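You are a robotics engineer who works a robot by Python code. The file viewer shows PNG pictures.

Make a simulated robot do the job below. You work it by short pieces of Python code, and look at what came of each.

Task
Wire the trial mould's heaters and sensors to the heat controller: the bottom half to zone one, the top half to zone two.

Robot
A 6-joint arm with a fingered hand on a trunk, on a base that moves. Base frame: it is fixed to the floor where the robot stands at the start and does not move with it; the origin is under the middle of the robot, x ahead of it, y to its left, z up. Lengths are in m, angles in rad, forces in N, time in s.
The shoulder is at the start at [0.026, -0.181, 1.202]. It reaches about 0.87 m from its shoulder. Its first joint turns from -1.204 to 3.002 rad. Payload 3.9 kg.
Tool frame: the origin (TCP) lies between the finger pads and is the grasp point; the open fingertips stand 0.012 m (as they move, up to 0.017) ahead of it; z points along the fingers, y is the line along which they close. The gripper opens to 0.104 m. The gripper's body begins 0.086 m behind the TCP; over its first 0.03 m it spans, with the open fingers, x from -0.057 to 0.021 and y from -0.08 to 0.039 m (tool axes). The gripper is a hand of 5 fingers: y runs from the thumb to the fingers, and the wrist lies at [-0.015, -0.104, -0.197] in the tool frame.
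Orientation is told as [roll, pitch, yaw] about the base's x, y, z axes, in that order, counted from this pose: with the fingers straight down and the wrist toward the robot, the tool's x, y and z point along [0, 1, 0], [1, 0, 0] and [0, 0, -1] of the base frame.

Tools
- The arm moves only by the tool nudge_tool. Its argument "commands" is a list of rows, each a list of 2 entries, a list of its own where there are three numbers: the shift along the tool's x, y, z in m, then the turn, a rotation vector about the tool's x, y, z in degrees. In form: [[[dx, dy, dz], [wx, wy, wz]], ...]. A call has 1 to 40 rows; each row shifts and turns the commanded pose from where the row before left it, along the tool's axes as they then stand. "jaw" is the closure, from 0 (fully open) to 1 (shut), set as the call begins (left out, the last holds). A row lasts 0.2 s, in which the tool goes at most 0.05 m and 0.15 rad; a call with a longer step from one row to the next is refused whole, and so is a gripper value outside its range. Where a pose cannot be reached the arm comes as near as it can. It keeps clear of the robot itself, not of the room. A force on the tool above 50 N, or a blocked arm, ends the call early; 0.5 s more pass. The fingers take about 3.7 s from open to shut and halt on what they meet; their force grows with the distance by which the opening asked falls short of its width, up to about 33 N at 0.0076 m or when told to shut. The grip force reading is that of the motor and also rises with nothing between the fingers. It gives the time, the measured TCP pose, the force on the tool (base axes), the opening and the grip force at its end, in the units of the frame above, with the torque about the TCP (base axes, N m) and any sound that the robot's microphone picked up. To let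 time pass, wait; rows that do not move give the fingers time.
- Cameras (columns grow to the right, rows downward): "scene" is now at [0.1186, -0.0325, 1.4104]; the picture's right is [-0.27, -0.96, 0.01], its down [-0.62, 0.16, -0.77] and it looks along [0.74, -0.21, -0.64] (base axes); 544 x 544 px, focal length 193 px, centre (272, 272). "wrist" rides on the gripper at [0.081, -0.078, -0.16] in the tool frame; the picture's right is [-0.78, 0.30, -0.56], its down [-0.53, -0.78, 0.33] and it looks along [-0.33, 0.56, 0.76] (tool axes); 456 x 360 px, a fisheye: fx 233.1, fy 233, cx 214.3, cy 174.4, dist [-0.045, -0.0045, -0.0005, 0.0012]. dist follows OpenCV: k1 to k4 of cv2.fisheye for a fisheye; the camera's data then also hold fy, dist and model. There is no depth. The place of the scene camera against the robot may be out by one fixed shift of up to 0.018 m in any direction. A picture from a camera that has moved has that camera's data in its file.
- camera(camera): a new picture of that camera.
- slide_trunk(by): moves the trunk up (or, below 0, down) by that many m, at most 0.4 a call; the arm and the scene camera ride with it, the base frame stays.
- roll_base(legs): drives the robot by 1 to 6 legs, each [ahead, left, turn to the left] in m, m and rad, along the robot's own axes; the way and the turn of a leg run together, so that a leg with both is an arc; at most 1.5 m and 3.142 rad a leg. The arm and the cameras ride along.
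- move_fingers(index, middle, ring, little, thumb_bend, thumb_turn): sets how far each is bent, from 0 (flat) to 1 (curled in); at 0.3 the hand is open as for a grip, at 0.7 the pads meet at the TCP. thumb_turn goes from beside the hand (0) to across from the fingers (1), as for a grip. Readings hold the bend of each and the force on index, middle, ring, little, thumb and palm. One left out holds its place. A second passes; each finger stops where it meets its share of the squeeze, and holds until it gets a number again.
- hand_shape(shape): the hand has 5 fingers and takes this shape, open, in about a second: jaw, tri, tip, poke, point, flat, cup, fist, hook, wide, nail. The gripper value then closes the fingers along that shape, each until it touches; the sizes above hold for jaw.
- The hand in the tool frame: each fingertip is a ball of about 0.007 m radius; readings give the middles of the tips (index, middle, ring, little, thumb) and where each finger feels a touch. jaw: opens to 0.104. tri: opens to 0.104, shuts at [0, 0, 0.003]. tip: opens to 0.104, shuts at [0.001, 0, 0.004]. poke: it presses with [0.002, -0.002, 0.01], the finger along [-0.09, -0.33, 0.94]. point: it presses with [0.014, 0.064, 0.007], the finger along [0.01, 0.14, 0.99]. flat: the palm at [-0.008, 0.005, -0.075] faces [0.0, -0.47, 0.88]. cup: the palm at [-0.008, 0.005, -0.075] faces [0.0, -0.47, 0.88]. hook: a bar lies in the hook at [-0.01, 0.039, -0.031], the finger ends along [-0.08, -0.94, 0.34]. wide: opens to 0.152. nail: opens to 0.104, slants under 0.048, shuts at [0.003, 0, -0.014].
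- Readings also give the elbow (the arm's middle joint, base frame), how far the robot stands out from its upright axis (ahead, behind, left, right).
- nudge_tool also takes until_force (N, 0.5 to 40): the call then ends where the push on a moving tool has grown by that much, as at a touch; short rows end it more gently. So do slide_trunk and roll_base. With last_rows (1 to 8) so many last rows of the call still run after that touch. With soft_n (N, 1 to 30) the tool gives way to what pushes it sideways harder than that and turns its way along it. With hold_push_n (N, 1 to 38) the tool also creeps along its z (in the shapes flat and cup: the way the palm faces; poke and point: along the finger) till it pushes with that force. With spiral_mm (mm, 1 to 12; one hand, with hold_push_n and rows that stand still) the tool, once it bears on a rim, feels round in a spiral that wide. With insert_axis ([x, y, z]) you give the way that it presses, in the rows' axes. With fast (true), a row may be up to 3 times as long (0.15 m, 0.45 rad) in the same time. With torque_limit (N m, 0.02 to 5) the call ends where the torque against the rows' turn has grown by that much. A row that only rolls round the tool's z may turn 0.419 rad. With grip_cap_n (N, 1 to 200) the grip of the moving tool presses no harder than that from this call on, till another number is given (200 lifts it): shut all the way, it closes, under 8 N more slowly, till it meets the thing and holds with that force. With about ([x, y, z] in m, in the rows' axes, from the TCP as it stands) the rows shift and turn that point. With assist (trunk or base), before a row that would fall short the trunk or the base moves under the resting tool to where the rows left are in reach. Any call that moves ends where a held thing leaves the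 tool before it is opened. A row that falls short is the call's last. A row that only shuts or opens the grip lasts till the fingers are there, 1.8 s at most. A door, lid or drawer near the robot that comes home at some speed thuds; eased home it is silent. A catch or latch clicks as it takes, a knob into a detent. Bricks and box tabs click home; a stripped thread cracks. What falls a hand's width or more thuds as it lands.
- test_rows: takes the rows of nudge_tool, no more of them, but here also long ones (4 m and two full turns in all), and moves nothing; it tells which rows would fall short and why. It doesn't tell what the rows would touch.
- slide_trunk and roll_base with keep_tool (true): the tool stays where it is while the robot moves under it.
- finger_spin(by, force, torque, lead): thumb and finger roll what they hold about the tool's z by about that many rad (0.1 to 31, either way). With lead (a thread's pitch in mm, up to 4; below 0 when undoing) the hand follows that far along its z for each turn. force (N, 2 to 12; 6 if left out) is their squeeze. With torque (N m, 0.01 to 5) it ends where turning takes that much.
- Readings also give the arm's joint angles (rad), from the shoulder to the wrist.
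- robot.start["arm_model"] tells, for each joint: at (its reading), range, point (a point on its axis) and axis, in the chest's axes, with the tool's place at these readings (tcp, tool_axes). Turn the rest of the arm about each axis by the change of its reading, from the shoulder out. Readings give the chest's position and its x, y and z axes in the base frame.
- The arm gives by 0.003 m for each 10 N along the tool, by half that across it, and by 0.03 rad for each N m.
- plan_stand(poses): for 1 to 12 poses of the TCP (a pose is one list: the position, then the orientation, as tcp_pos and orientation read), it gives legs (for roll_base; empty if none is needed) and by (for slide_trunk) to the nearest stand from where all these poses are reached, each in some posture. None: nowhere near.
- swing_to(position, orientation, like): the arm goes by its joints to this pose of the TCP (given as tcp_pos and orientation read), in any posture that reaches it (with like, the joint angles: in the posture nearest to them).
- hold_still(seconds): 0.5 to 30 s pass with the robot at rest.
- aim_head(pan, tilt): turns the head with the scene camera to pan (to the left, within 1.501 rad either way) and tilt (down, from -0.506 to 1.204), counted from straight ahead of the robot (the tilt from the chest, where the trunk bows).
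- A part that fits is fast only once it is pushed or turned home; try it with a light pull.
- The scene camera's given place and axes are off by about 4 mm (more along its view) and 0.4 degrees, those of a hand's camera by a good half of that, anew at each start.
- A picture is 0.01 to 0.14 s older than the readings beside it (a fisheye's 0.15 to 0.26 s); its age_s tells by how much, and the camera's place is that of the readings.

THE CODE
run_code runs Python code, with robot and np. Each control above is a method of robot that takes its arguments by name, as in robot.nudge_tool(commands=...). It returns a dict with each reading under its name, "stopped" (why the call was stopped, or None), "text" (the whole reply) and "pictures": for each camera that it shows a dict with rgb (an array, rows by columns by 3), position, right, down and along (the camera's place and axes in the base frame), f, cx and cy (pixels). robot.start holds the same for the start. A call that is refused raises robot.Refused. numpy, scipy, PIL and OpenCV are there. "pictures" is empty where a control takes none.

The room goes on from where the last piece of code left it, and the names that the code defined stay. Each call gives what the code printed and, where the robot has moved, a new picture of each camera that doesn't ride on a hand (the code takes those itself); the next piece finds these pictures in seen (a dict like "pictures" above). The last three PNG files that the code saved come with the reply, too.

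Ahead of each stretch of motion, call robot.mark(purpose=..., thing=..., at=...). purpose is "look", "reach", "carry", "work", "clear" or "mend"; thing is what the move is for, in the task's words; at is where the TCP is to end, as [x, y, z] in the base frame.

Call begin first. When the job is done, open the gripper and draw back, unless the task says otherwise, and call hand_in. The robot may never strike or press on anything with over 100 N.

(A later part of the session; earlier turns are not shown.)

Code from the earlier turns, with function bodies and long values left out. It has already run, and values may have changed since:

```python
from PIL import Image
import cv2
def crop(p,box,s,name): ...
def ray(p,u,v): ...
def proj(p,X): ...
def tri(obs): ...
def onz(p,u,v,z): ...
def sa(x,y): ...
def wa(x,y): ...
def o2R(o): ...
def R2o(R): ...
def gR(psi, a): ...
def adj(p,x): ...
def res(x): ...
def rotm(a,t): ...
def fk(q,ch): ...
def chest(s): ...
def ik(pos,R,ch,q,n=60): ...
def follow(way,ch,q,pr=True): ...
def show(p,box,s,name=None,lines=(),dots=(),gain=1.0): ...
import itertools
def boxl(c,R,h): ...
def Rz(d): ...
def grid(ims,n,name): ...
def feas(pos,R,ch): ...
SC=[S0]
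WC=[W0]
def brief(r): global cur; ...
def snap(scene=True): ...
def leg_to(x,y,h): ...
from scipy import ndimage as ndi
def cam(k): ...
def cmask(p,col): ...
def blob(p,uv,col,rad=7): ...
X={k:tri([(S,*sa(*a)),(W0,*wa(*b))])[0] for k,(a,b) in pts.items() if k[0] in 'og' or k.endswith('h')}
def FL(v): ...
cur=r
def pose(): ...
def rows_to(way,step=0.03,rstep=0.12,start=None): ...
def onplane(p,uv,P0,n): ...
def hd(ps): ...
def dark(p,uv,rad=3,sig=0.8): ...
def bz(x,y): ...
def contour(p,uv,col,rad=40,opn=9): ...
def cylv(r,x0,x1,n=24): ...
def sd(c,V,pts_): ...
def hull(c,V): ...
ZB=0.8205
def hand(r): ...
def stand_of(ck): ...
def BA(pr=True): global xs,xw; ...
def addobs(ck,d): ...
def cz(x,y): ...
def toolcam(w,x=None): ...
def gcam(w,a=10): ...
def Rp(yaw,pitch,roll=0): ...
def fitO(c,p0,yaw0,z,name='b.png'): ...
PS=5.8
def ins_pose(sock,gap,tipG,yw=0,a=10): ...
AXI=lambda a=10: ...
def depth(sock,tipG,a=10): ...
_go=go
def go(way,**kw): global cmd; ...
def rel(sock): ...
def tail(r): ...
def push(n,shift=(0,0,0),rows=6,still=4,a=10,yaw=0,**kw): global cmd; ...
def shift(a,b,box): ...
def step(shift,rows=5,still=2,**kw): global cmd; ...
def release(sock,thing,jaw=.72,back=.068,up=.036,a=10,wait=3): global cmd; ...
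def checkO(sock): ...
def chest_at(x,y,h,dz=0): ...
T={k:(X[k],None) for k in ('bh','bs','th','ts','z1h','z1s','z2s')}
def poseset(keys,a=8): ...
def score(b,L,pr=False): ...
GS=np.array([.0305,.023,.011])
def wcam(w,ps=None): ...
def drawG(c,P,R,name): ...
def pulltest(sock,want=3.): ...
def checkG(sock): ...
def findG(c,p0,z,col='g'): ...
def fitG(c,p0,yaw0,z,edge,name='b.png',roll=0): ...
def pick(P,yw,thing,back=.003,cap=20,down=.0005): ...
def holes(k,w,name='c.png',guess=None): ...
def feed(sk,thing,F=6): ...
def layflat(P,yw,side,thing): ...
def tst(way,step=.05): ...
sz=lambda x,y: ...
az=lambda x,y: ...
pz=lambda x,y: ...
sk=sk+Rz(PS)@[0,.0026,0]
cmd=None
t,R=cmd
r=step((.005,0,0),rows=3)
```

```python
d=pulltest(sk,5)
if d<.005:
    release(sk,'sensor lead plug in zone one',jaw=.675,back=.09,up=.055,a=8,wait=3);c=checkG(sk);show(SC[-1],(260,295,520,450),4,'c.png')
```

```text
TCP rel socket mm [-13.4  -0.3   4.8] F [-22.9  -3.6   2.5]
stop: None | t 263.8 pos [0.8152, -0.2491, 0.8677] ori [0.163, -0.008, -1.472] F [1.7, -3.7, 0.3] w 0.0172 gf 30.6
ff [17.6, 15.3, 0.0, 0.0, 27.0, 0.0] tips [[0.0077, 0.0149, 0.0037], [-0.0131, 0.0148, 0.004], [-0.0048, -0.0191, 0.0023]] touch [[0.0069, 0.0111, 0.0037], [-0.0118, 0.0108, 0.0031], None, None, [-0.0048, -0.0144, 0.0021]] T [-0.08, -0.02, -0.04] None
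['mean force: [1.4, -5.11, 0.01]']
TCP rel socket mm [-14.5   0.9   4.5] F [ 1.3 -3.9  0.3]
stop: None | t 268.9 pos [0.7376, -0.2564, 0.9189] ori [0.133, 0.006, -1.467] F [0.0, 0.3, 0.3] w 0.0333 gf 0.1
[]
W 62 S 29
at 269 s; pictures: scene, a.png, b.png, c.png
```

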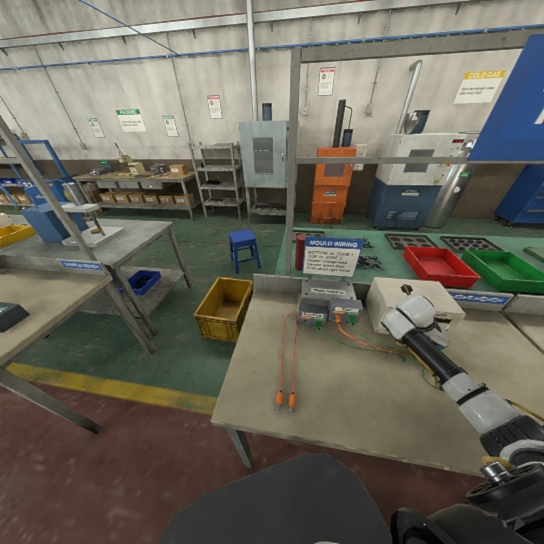

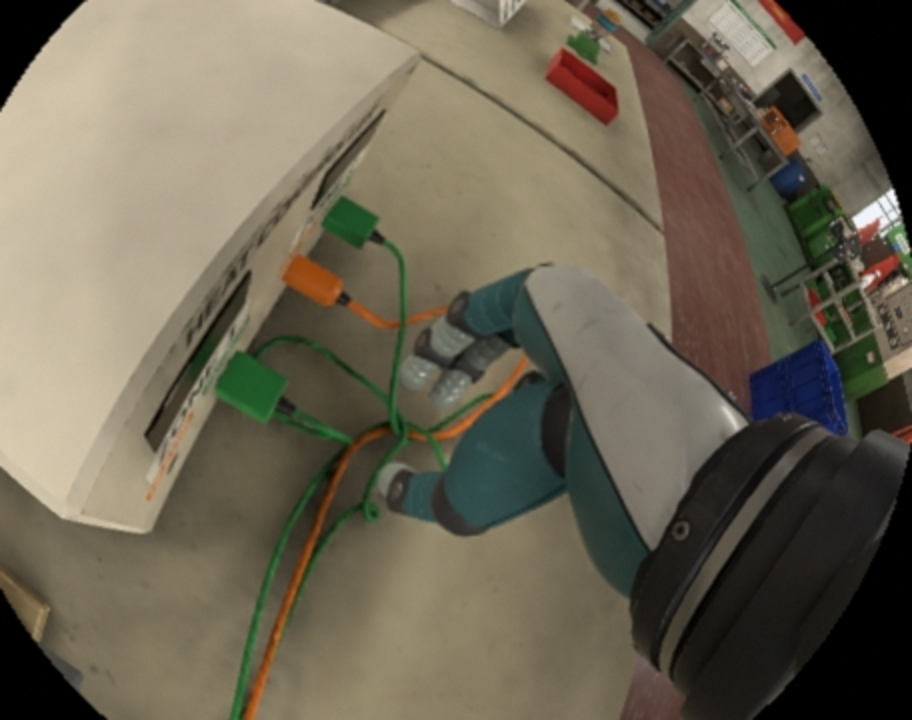

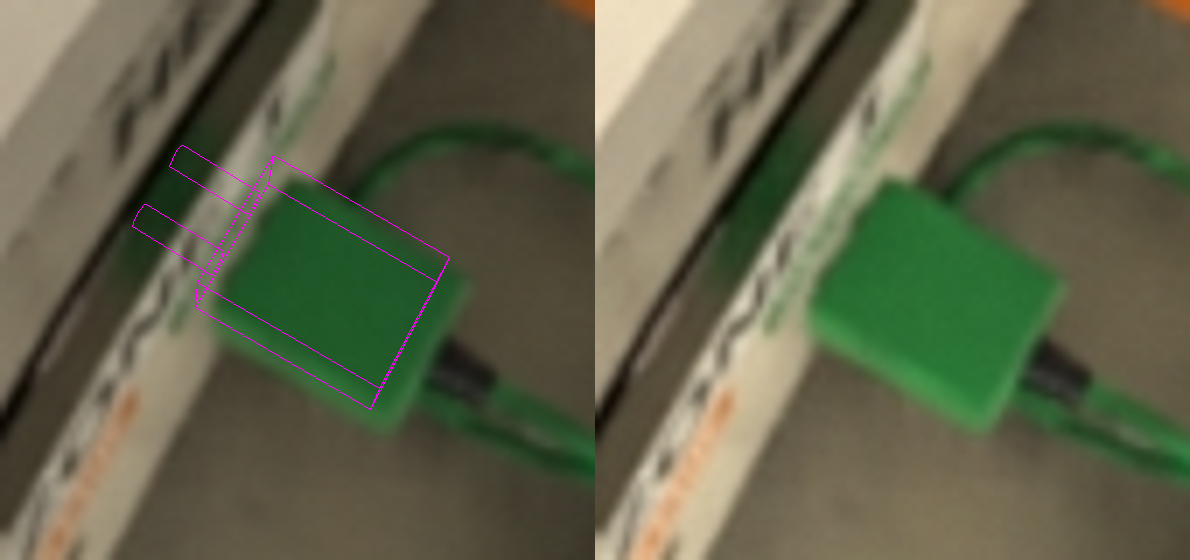

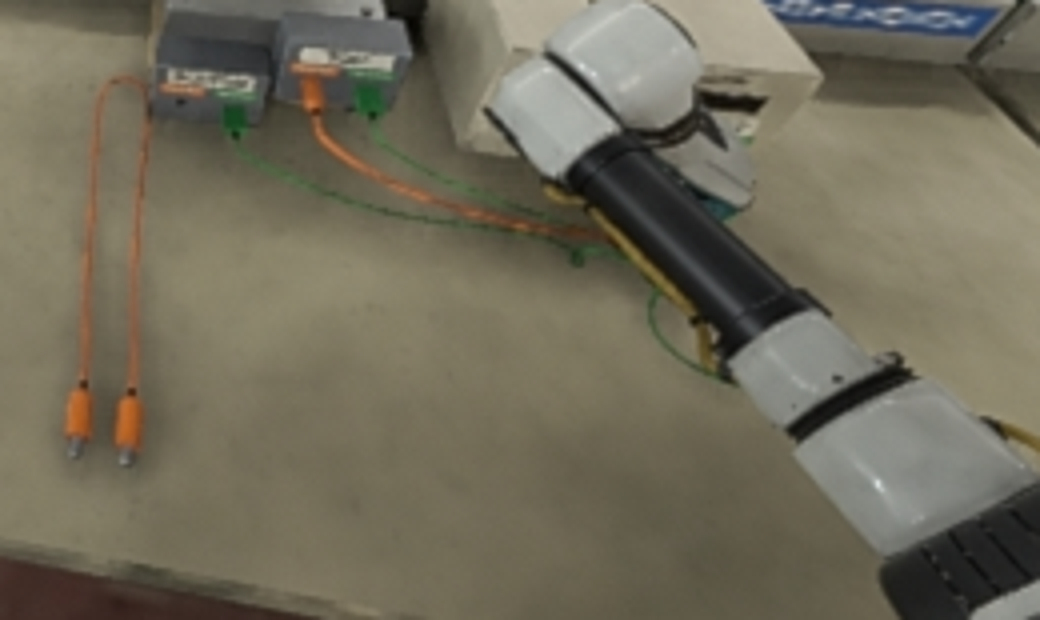

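```python
for k in ('z1s','z2s'):
    Pq,_=fitG(c,findG(c,X[k]-.016*hd(PS),.8632),PS,.8632,False,None);print(k,(Rz(PS).T@(Pq-X[k])*1000).round(1))
Pq,_=fitO(c,X['z2h']-.019*hd(PS),PS,.8632,None);print('z2h',(Rz(PS).T@(Pq-X['z2h'])*1000).round(1))
P,yw=T['o2a'];a_=8;ch=chest(cur)
for via in ([([.68,-.12,.92],gR(55,8)),([.60,.05,.88],gR(135,8))],[([.68,-.10,.92],gR(65,8)),([.62,.03,.885],gR(130,8)),([.55,.12,.865],gR(175,8))]):
  for zh in (.862,.855):
    way=via+[(np.r_[(P-.004*hd(yw))[:2],zh],gR(yw,a_))];print(tst(way+[(np.r_[(P-.004*hd(yw))[:2],.828],gR(yw,a_))]))
  follow([('',np.array(w_[0]),w_[1]) for w_ in way],ch,cur['joint angles'])
```

```text
plug [ 0.8103 -0.249   0.8632] 4.9 res 0.23
z1s [-19.2   0.5  -0. ]
plug [ 0.8245 -0.3807  0.8632] 6.9 res 0.47
z2s [-17.8  -0.2  -0.1]
plug [ 0.8187 -0.3248  0.8632] 4.2 res 0.33
z2h [-18.5   0.8  -0.1]
(24, "would fall short: row 23, 24 (row 23: the arm would meet the robot's body; short by 0.02 m and 0.087 rad; another posture of the arm reaches the last pose; with assist th")
(24, "would fall short: row 23, 24 (row 23: the arm would meet the robot's body; short by 0.02 m and 0.087 rad; another posture of the arm reaches the last pose; with assist th")
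 [-0.34  0.84  0.    2.02  0.14 -1.37  1.6 ] err 0.000 0.000 elbow [ 0.32 -0.28  1.11]
 [-0.26  0.59  0.    2.09  0.68 -1.1   0.06] err 0.000 0.000 elbow [ 0.29 -0.22  1.05]
 [-0.04 -0.06  0.    2.01  0.59 -1.76 -0.93] err 0.000 0.000 elbow [ 0.24 -0.02  0.99]
(26, "would fall short: row 25 (row 25: the arm would meet the robot's body; short by 0.019 m and 0.035 rad; another posture of the arm reaches the last pose; with assist the r")
(26, "would fall short: row 25 (row 25: the arm would meet the robot's body; short by 0.019 m and 0.035 rad; another posture of the arm reaches the last pose; with assist the r")
 [-0.35  0.85  0.    2.03  0.16 -1.28  1.46] err 0.000 0.000 elbow [ 0.32 -0.28  1.11]
 [-0.27  0.67  0.    2.06  0.68 -1.03  0.17] err 0.000 0.000 elbow [ 0.3  -0.24  1.07]
 [-0.04  0.34  0.    1.98  0.9  -1.52 -0.68] err 0.000 0.000 elbow [ 0.3  -0.13  1.01]
 [-0.04 -0.06  0.    2.01  0.59 -1.76 -0.93] err 0.000 0.000 elbow [ 0.24 -0.02  0.99]
at 269 s; pictures: scene
```

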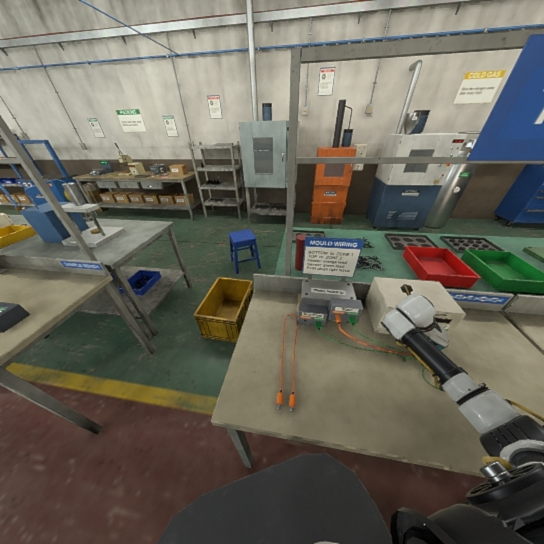

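```python
def rect(c,O,z,xr,yr,res=.0002):
    xs_=np.arange(*xr,res);ys_=np.arange(yr[1],yr[0],-res);A,B=np.meshgrid(ys_,xs_[::-1])
    Q=O+np.stack([B,A,0*A],-1)@Rz(PS).T;Q[...,2]=z;uv=proj(c,Q.reshape(-1,3)).reshape(*A.shape,2).astype(np.float32)
    return cv2.remap(np.asarray(c['rgb']).astype(np.float32),uv[...,0],uv[...,1],cv2.INTER_CUBIC),xs_[::-1],ys_
def edge(c,O,z,xr,yr,mode):
    im,xs_,ys_=rect(c,O,z,xr,yr,.0001);pf=im.mean(1)
    s=pf.mean(1) if mode=='l' else (pf[:,1]-pf[:,0])
    gd=abs(np.gradient(ndi.gaussian_filter1d(s,5)));return round(xs_[gd.argmax()]*1000,1)
def meas(i,k):
    c=cam(('W',i));O=X[k];z=O[2]+(.0055 if k[-1]=='s' else .008);yr=(-.006,.006) if k[-1]=='s' else (0,.006)
    fr,bk=edge(c,O,z,(-.008,.002),yr,'c'),edge(c,O,z,(-.039,-.026),(.006,.009) if k[-1]=='s' else (.003,.005),'c')
    pn=[edge(c,O,ZB,(-.008,.004),y_,'l') for y_ in ((.005,.015),(-.055,-.045))]
    print(i,k,'front',fr,'back',bk,'panel foot',pn)
for i,k in ((62,'z1s'),(62,'z2h'),(62,'z2s'),(59,'z2s'),(59,'z2h'),(39,'z2s'),(39,'z2h'),(16,'z2h')):meas(i,k)
c=cam(('W',62));ims=[Image.fromarray(np.clip(rect(c,X['z2h'],z,(-.045,.012),(-.09,.12))[0]*1.3,0,255).astype(np.uint8)) for z in (.8687,ZB)];grid(ims,1,'a.png')
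```

```text
62 z1s front -3.8 back -35.1 panel foot [np.float64(-1.7), np.float64(-1.8)]
62 z2h front -2.5 back -36.6 panel foot [np.float64(-1.8), np.float64(-1.6)]
62 z2s front -3.0 back -33.4 panel foot [np.float64(-1.0), np.float64(3.1)]
59 z2s front -1.4 back -33.1 panel foot [np.float64(2.6), np.float64(-5.2)]
59 z2h front -1.3 back -35.1 panel foot [np.float64(0.6), np.float64(-0.0)]
39 z2s front -2.7 back -33.9 panel foot [np.float64(-1.2), np.float64(2.5)]
39 z2h front 1.1 back -36.6 panel foot [np.float64(-1.6), np.float64(-1.8)]
16 z2h front -1.7 back -35.8 panel foot [np.float64(-1.5), np.float64(-1.6)]
at 269 s; pictures: a.png
```

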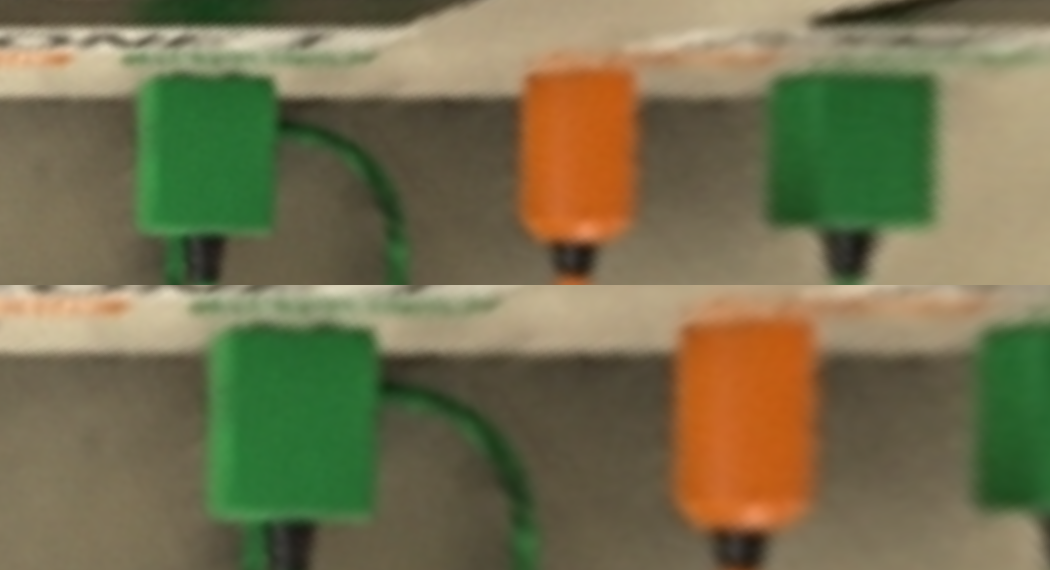

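```python
ims=[]
for i,k in ((62,'z1s'),(39,'z2s'),(50,'bs'),(29,'ts'),(50,'ts'),(23,'th')):
    c=cam(('W',i));im=rect(c,X[k],X[k][2]+.0055,(-.042,.008),(-.024,.024),.000125)[0];im=im/np.percentile(im,99)*255
    ims.append(Image.fromarray(np.clip(im,0,255).astype(np.uint8)))
    im,xs_,_=rect(c,X[k],X[k][2]+.019,(-.006,.006),(-.023,-.015),.0001);pf=im.mean(1);s=abs(pf[:,1]-pf[:,0]+4);lab=xs_[ndi.gaussian_filter1d(s,3).argmax()]*1000
    print(k,i,'label',round(lab,1),'back-label',round(edge(c,X[k],X[k][2]+.0055,(-.039,-.026),(.006,.009),'c')-lab,1))
grid(ims,3,'a.png')
```

```text
z1s 62 label -1.9 back-label -33.2
z2s 39 label -1.3 back-label -32.6
bs 50 label -0.8 back-label -32.6
ts 29 label -4.1 back-label -31.3
ts 50 label 0.2 back-label -32.8
th 23 label 2.1 back-label -33.4
at 269 s; pictures: a.png
```

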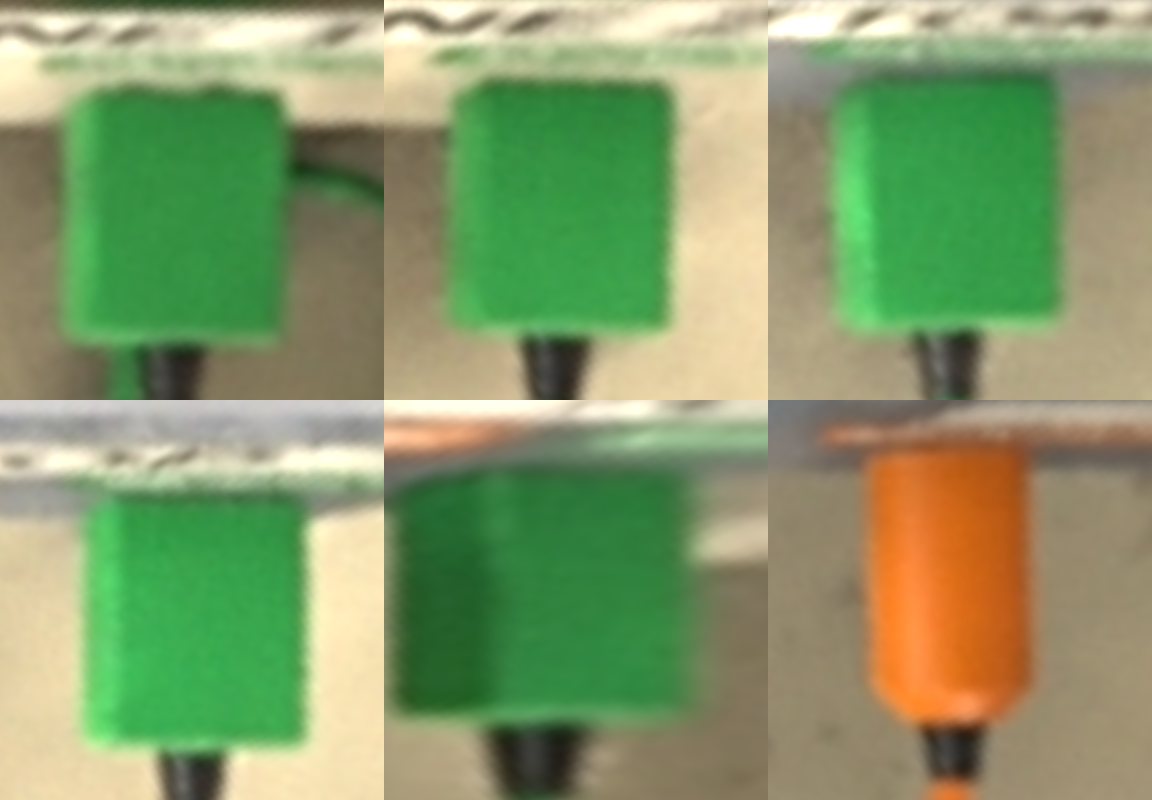

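```python
R=gR(PS,9);g=sk+Rz(PS)@[-.0205,-.002,.0042]
robot.mark(purpose='work',thing='sensor lead plug into zone one',at=FL(g))
r=go([(g+Rz(PS)@[-.008,0,.018],R,.016),(g,R,.006)],test=True);d=rel(sk)
t,R=cmd
r=_go([(t+Rz(PS)@np.clip(np.array([-.0205,-.002,.0042])-d,-.002,.002)*.7,R)],extra=5,jaw=1.0,grip_cap_n=27);hand(r);rel(sk)
assert r['gripper_width']>.0155 and r['fingertips'][1][1]>.013
r=step((.011,.0035,0),rows=6);rel(sk)
```

```text
stop: None | t 271.7 pos [0.8103, -0.2516, 0.8671] ori [0.156, -0.001, -1.468] F [-0.1, 0.0, -0.2] w 0.0333 gf 0.0
TCP rel socket mm [-19.7  -1.1   3.9] F [-0.1  0.  -0.2]
stop: None | t 274.5 pos [0.8093, -0.2541, 0.8679] ori [0.156, -0.001, -1.47] F [-1.4, -0.8, -0.1] w 0.0119 gf 27.0
ff [16.5, 13.0, 0.0, 0.0, 28.8, 0.0] tips [[0.0057, 0.0108, 0.0053], [-0.0123, 0.0107, 0.0038], [0.0, -0.0218, 0.0028]] touch [[0.0066, 0.0079, 0.005], [-0.0113, 0.0068, 0.0031], None, None, [-0.0001, -0.0179, 0.0034]] T [-0.01, 0.0, -0.1] None
TCP rel socket mm [-20.9  -3.5   4.7] F [-1.5 -0.7 -0.1]
Traceback (most recent call last):
  File "code119", line 7, in <module>
    assert r['gripper_width']>.0155 and r['fingertips'][1][1]>.013
           ^^^^^^^^^^^^^^^^^^^^^^^^^^^^^^^^^^^^^^^^^^^^^^^^^^^^^^^
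AssertionError
at 274 s; pictures: scene
```

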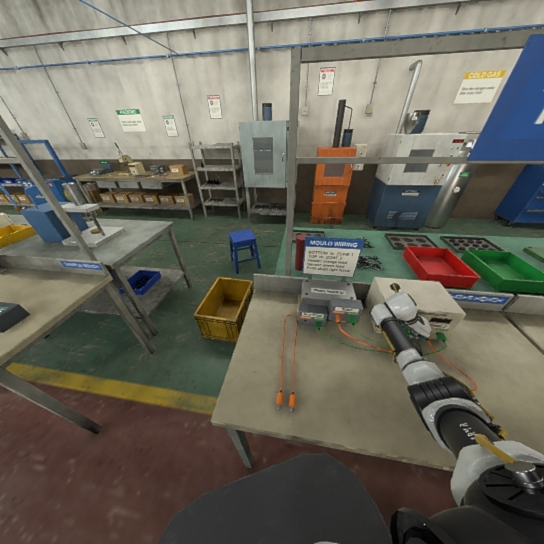

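```python
r=step((.011,.004,0),rows=6);rel(sk)
```

```text
stop: None | t 276.2 pos [0.8098, -0.2556, 0.8664] ori [0.145, -0.008, -1.493] F [-18.6, -10.2, 2.4] w 0.0105 gf 26.8
ff [27.7, 14.5, 0.1, 0.0, 27.2, 0.1] tips [[0.0121, 0.0099, 0.0051], [-0.0111, 0.0124, 0.0043], [-0.0021, -0.0231, 0.003]] touch [[0.0127, 0.0071, 0.0053], [-0.0106, 0.0085, 0.0046], None, None, [-0.002, -0.0181, 0.0026]] T [-0.05, 0.06, -0.3] None
['mean force: [-18.13, -9.45, 1.76]']
TCP rel socket mm [-20.6  -5.1   3.2] F [-19.5  -8.3   2.4]
at 276 s; pictures: scene
```

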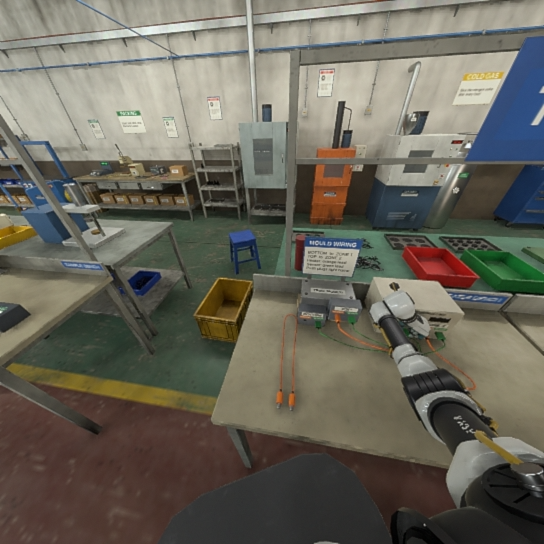

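```python
r=step((-.0105,-.003,0),rows=4,still=0)
release(sk,'sensor lead plug in zone one',jaw=.655,back=.085,up=.045,a=8,wait=3);c=checkG(sk)
def gapG(lst):
    ims=[]
    for i,k in lst:
        c=cam(('W',i));im=rect(c,X[k],X[k][2]+.0055,(-.042,.008),(-.024,.024),.000125)[0];im=im/np.percentile(im,99)*255
        ims.append(Image.fromarray(np.clip(im,0,255).astype(np.uint8)))
        im,xs_,_=rect(c,X[k],X[k][2]+.019,(-.006,.006),(-.023,-.015),.0001);pf=im.mean(1);s=abs(pf[:,1]-pf[:,0]+4);lab=xs_[ndi.gaussian_filter1d(s,3).argmax()]*1000
        print(k,i,'label',round(lab,1),'back-label',round(edge(c,X[k],X[k][2]+.0055,(-.039,-.026),(.006,.009),'c')-lab,1));meas(i,k)
    grid(ims,3,'c.png')
gapG([(62,'z1s'),(len(WC)-1,'z1s'),(len(WC)-1,'z2s')])
```

```text
stop: None | t 277.3 pos [0.8101, -0.2554, 0.867] ori [0.158, -0.003, -1.477] F [-1.5, -7.1, -0.8] w 0.0104 gf 27.4
ff [18.4, 14.7, 0.0, 0.0, 26.1, 0.1] tips [[0.0121, 0.0099, 0.0051], [-0.0098, 0.0123, 0.0042], [-0.0003, -0.0213, 0.0032]] touch [[0.012, 0.0072, 0.0048], [-0.0116, 0.008, 0.0039], None, None, [0.0001, -0.0181, 0.0027]] T [-0.06, 0.02, -0.15] None
[]
stop: None | t 282.2 pos [0.7438, -0.255, 0.9058] ori [0.145, 0.005, -1.461] F [-1.2, 0.1, -0.1] w 0.0369 gf 0.0
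[]
W 63 S 30
z1s 62 label -1.9 back-label -33.2
62 z1s front -3.8 back -35.1 panel foot [np.float64(-1.7), np.float64(-1.8)]
z1s 63 label -0.9 back-label -33.1
63 z1s front -3.0 back -34.0 panel foot [np.float64(-0.9), np.float64(-1.0)]
z2s 63 label -6.0 back-label -27.2
63 z2s front -2.0 back -33.2 panel foot [np.float64(-0.2), np.float64(3.2)]
at 282 s; pictures: scene, a.png, b.png, c.png
```

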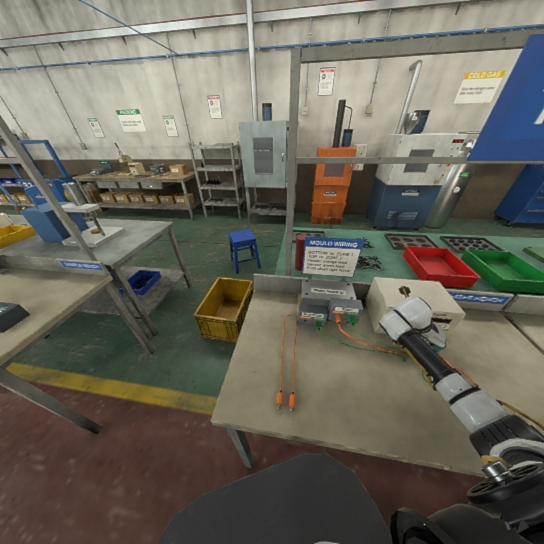

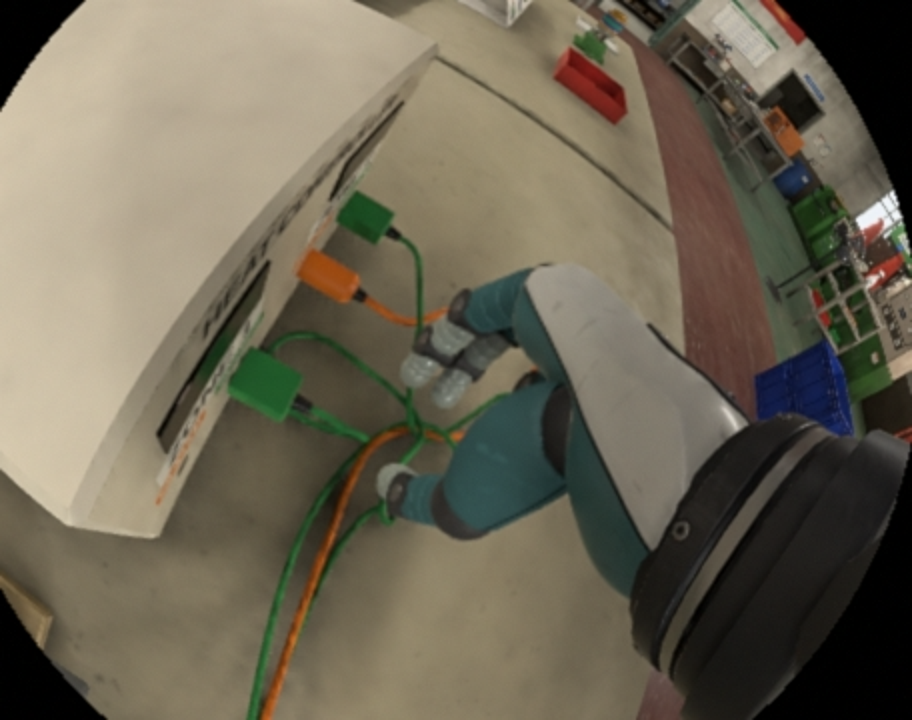

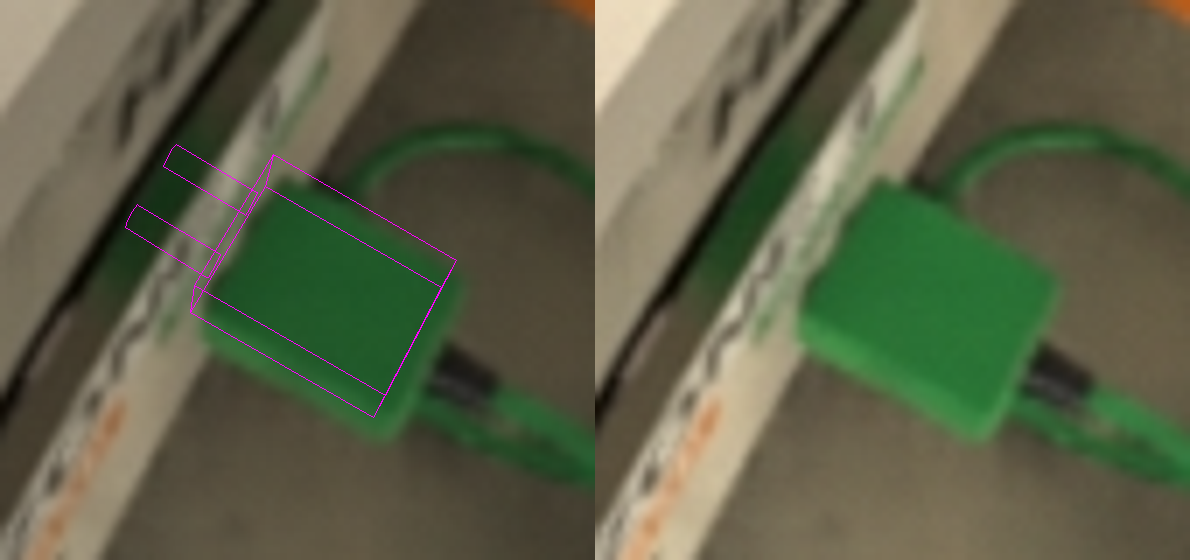

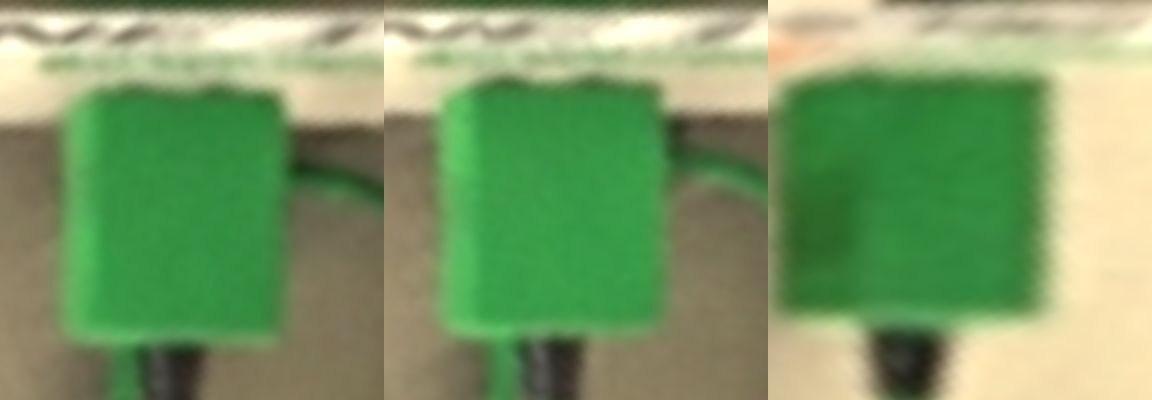

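```python
c=wcam(WC[-1]);Pq,_=fitG(c,findG(c,X['z1s']-.018*hd(PS),.8632),PS,.8632,False,None);print((Rz(PS).T@(Pq-sk)*1000).round(1))
B=sk+Rz(PS)@[-.032,.0015,0];R=gR(PS-21,9);off=R@np.array([.0045,-.0005,.0035]);g=B-.012*hd(PS)-off
robot.mark(purpose='work',thing='sensor lead plug into zone one',at=FL(g+.005*hd(PS)))
r=go([(g+Rz(PS)@[-.004,0,.02],R,.008),(g,R,.005)],test=True,jaw=.83);rel(sk);hand(r)
w=snap(False);c=wcam(w);grid([show(c,(150,140,260,260),5,lines=boxl(B+.01525*hd(PS),Rz(PS),GS/2),gain=1.3),show(c,(150,140,260,260),5,gain=1.3)],2,'a.png')
```

```text
plug [ 0.8126 -0.2478  0.8632] 7.1 res 0.23
[-17.    2.4  -0. ]
stop: None | t 285.1 pos [0.7817, -0.2504, 0.8673] ori [0.158, -0.003, -1.836] F [0.1, 0.7, 0.1] w 0.0191 gf 0.1
TCP rel socket mm [-48.    2.9   4.1] F [0.2 0.7 0.1]
ff [0.0, 0.0, 0.0, 0.0, 0.1, 0.0] tips [[0.0098, 0.0156, 0.0049], [-0.0089, 0.0159, 0.0041], [0.0001, -0.0169, 0.0027]] touch None T [0.0, -0.01, -0.03] None
W 64 S 30
at 285 s; pictures: scene, a.png
```

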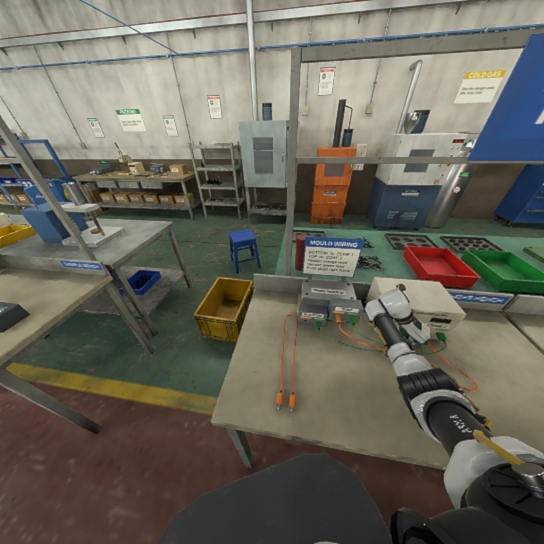

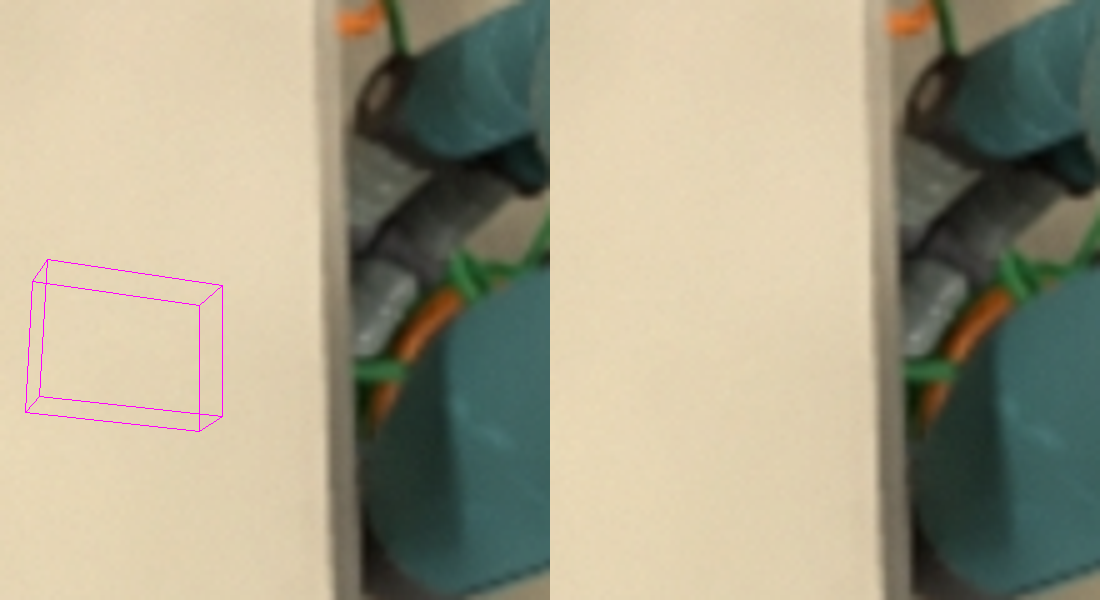

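```python
t,R=cmd
r=go([(t+Rz(PS)@[.002,0,0],R,.0007),(t+Rz(PS)@[.024,.003,0],R,.0015)],jaw=.96,grip_cap_n=15,until_force=20);rel(sk);hand(r);tail(r)
```

```text
stop: stopped in row 14: the force on the tool changed by as much as was asked; the commanded pose now lies on the row's line, as far along as the tool got | t 289.2 pos [0.7855, -0.2503, 0.869] ori [0.146, -0.01, -1.845] F [-8.8, -1.0, 2.0] w 0.0011 gf 0.2
TCP rel socket mm [-44.2   2.7   5.8] F [-8.9 -0.1  2. ]
ff [4.7, 0.1, 0.1, 0.0, 1.7, 0.0] tips [[0.0097, 0.0098, 0.0039], [-0.009, 0.0057, 0.0038], [-0.001, -0.0082, 0.003]] touch [[0.0124, 0.0073, 0.0048], None, None, None, [0.0052, -0.01, 0.0003]] T [-0.02, 0.0, -0.07] None
["stopped in row 14: the force on the tool changed by as much as was asked; the commanded pose now lies on the row's line, as far along as the tool got"]
at 289 s; pictures: scene
```

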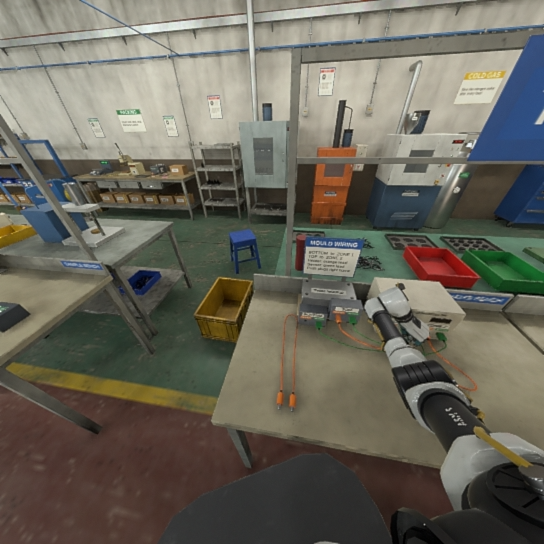

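```python
t,R=pose();e_=sk+Rz(PS)@[-.087,0,.047]
robot.mark(purpose='clear',thing='sensor lead plug in zone one',at=FL(e_))
r=go([(t+Rz(PS)@[-.008,0,0],R,.002),(t+Rz(PS)@[-.014,0,.02],R,.007),(e_,gR(PS,8),.012)],jaw=.74)
c=checkG(sk);gapG([(63,'z1s'),(len(WC)-1,'z1s'),(39,'z2s')])
```

```text
stop: None | t 292.0 pos [0.7468, -0.2562, 0.909] ori [0.156, 0.007, -1.464] F [-0.3, 0.3, -0.2] w 0.0276 gf 0.0
rebased by [ 0.0036  0.0011 -0.0012]
W 65 S 31
z1s 63 label -0.9 back-label -33.1
63 z1s front -3.0 back -34.0 panel foot [np.float64(-0.9), np.float64(-1.0)]
z1s 65 label -0.6 back-label -32.5
65 z1s front -2.4 back -33.1 panel foot [np.float64(-0.5), np.float64(-0.5)]
z2s 39 label -1.3 back-label -32.6
39 z2s front -2.7 back -33.9 panel foot [np.float64(-1.2), np.float64(2.5)]
at 292 s; pictures: scene, a.png, b.png, c.png
```

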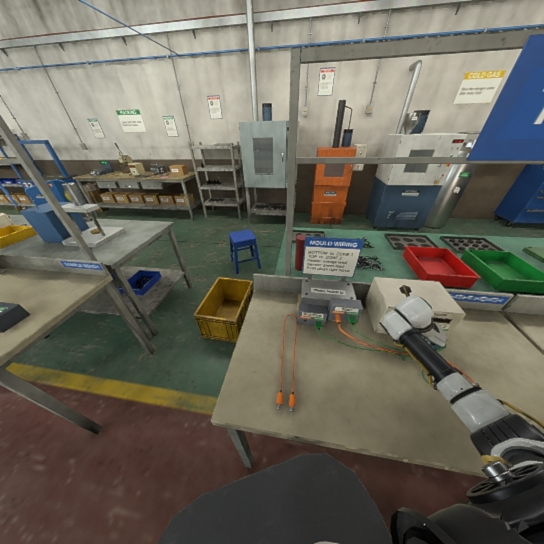

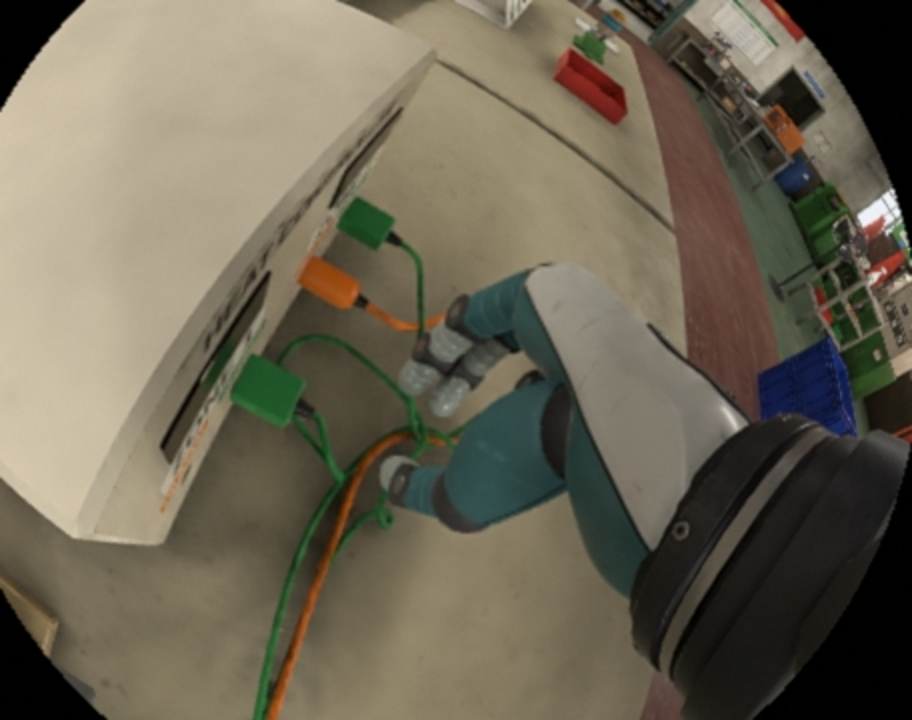

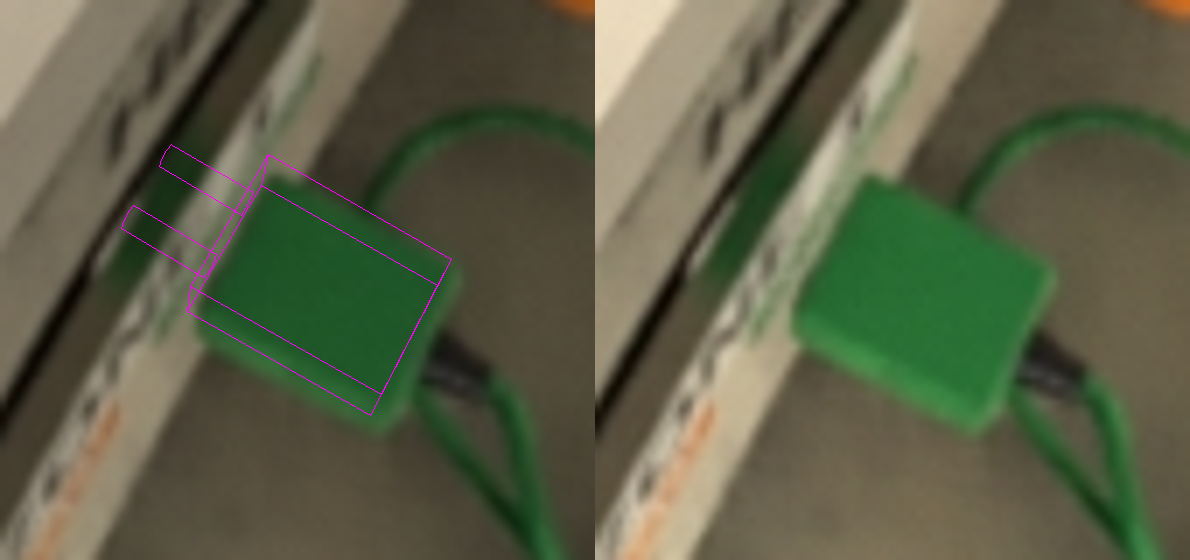

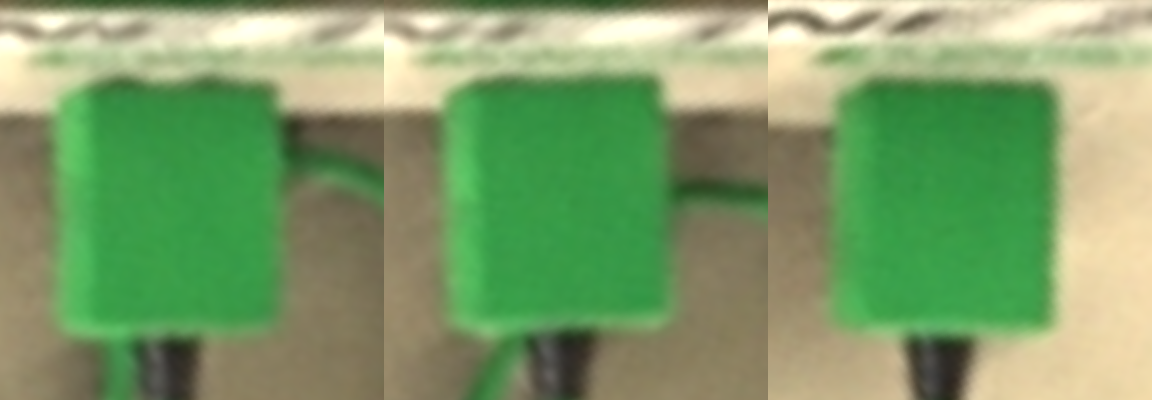

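```python
I3=(np.zeros(3),np.eye(3))
data=[([.25,-.19,0,1.59,-.76,-1.51,1.2],'hit'),([.19,-.12,0,1.68,-.66,-1.48,1.09],'ok'),([-.2,.09,0,2.18,-.43,-1.57,1.09],'hit'),([-.13,.22,0,2.08,-.32,-1.56,1.16],'ok'),([-.92,.19,0,2.36,-.21,-.85,.67],'ok'),([-.04,.06,0,1.82,-.53,-1.49,1.28],'ok'),([-.04,-.06,0,2.01,.59,-1.76,-.93],'hit'),([-.22,.1,0,2.24,.71,-1.7,-.8],'ok'),([-.02,-.16,0,1.69,-.6,-1.19,.96],'hit'),([.42,-.13,0,1.19,-.76,-1.85,2.06],'ok')]
for q,l in data:
    P_=fk(np.array(q),I3)[2];print(l,P_[2].round(3),P_[3].round(3),P_[4].round(3),np.hypot(*P_[3][:2]).round(3))
def clr(b,L):
    ch=chest_at(*b);m=9
    for k,pos,R in L:
        f=feas(pos,R,ch)
        if not f:return -1
        m=min(m,np.hypot(*fk(f[0],I3)[2][3][:2]))
    return round(float(m),3)
Lo=[('a',T['o2a'][0]+[.004,0,.027],gR(186,8))];L=poseset(['bh','z1h','o2b'],8)+Lo
rs=[(score(b,L),b) for b in itertools.product((.09,.11,.13,.15),(.06,.08,.1,.12,.14),(.6,.67,.74,.81,.88),(0,))]
rs.sort(reverse=True)
for r_ in rs[:16]:print(r_,clr(r_[1],Lo),round(np.hypot(r_[1][0]-.382,r_[1][1]-.315),3))
print(clr((.131,.104,.536,0),Lo),clr((.158,.0776,.651,0),Lo))
```

```text
hit [ 0.149 -0.116 -0.306] [ 0.25  -0.111 -0.308] [ 0.439 -0.163 -0.221] 0.273
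ok [ 0.131 -0.139 -0.315] [ 0.232 -0.136 -0.315] [ 0.419 -0.192 -0.224] 0.269
hit [ 0.003 -0.208 -0.327] [ 0.104 -0.205 -0.316] [ 0.284 -0.248 -0.206] 0.23
ok [ 0.027 -0.251 -0.322] [ 0.128 -0.246 -0.315] [ 0.314 -0.277 -0.21 ] 0.277
ok [-0.201 -0.24  -0.219] [-0.11  -0.232 -0.262] [ 0.103 -0.262 -0.27 ] 0.256
ok [ 0.056 -0.198 -0.33 ] [ 0.157 -0.199 -0.339] [ 0.352 -0.247 -0.262] 0.253
hit [ 0.056 -0.159 -0.33 ] [ 0.157 -0.159 -0.319] [ 0.36  -0.214 -0.274] 0.224
ok [-0.003 -0.211 -0.326] [ 0.097 -0.208 -0.311] [ 0.301 -0.245 -0.254] 0.229
hit [ 0.063 -0.126 -0.326] [ 0.162 -0.123 -0.346] [ 0.363 -0.182 -0.299] 0.203
ok [ 0.2   -0.135 -0.286] [ 0.298 -0.127 -0.311] [ 0.505 -0.167 -0.266] 0.324
(0.14, (0.13, 0.14, 0.67, 0)) 0.283 0.307
(0.14, (0.13, 0.12, 0.67, 0)) 0.264 0.319
(0.13, (0.15, 0.12, 0.67, 0)) 0.242 0.303
(0.13, (0.15, 0.1, 0.67, 0)) 0.225 0.316
(0.12, (0.15, 0.14, 0.67, 0)) 0.263 0.291
(0.12, (0.15, 0.14, 0.6, 0)) 0.24 0.291
(0.12, (0.11, 0.14, 0.74, 0)) 0.327 0.323
(0.11, (0.15, 0.06, 0.74, 0)) 0.216 0.345
(0.11, (0.13, 0.1, 0.74, 0)) 0.267 0.331
(0.11, (0.09, 0.14, 0.81, 0)) 0.371 0.34
(0.1, (0.15, 0.08, 0.74, 0)) 0.228 0.33
(0.1, (0.13, 0.12, 0.74, 0)) 0.287 0.319
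(0.09, (0.15, 0.12, 0.6, 0)) 0.223 0.303
(0.09, (0.15, 0.1, 0.74, 0)) 0.244 0.316
(0.09, (0.15, 0.08, 0.67, 0)) 0.212 0.33
(0.09, (0.13, 0.14, 0.74, 0)) 0.309 0.307
0.223 0.198
at 292 s; pictures: none, as the robot has not moved
```

```python
P,yw=T['o2a'];a_=8
robot.mark(purpose='reach',thing='second orange heater lead plug',at=FL(P))
r=go([([.68,-.14,.92],gR(50,8)),([.61,-.01,.89],gR(115,8))],test=True)
r=robot.roll_base(legs=[leg_to(0.13,0.12,0.69)]);brief(r);cmd=None;print(r['robot x, y, heading'])
r=go([([.55,.14,.87],gR(170,8)),(np.r_[(P-.004*hd(yw))[:2],.856],gR(yw,a_))],test=True)
w=snap();c=wcam(w);show(c,(0,0,456,360),2,'a.png');P,yw=fitO(c,P,yw,.8295)
```

```text
stop: None | t 296.6 pos [0.6093, -0.0104, 0.8888] ori [0.135, 0.004, 0.441] F [0.6, 0.2, 0.2] w 0.0276 gf 0.0
stop: None | t 298.2 pos [0.6226, 0.0781, 0.8888] ori [0.134, 0.001, 0.59] F [0.1, 0.1, -0.2] w 0.0276 gf 0.1
[0.1352, 0.1251, 0.681]
stop: None | t 300.9 pos [0.4723, 0.1878, 0.8569] ori [0.143, 0.001, 1.684] F [0.1, 0.2, -0.1] w 0.0276 gf 0.0
W 66 S 32
plug [0.4702 0.1857 0.8295] 185.9 res 0.27
at 301 s; pictures: scene, a.png, b.png
```

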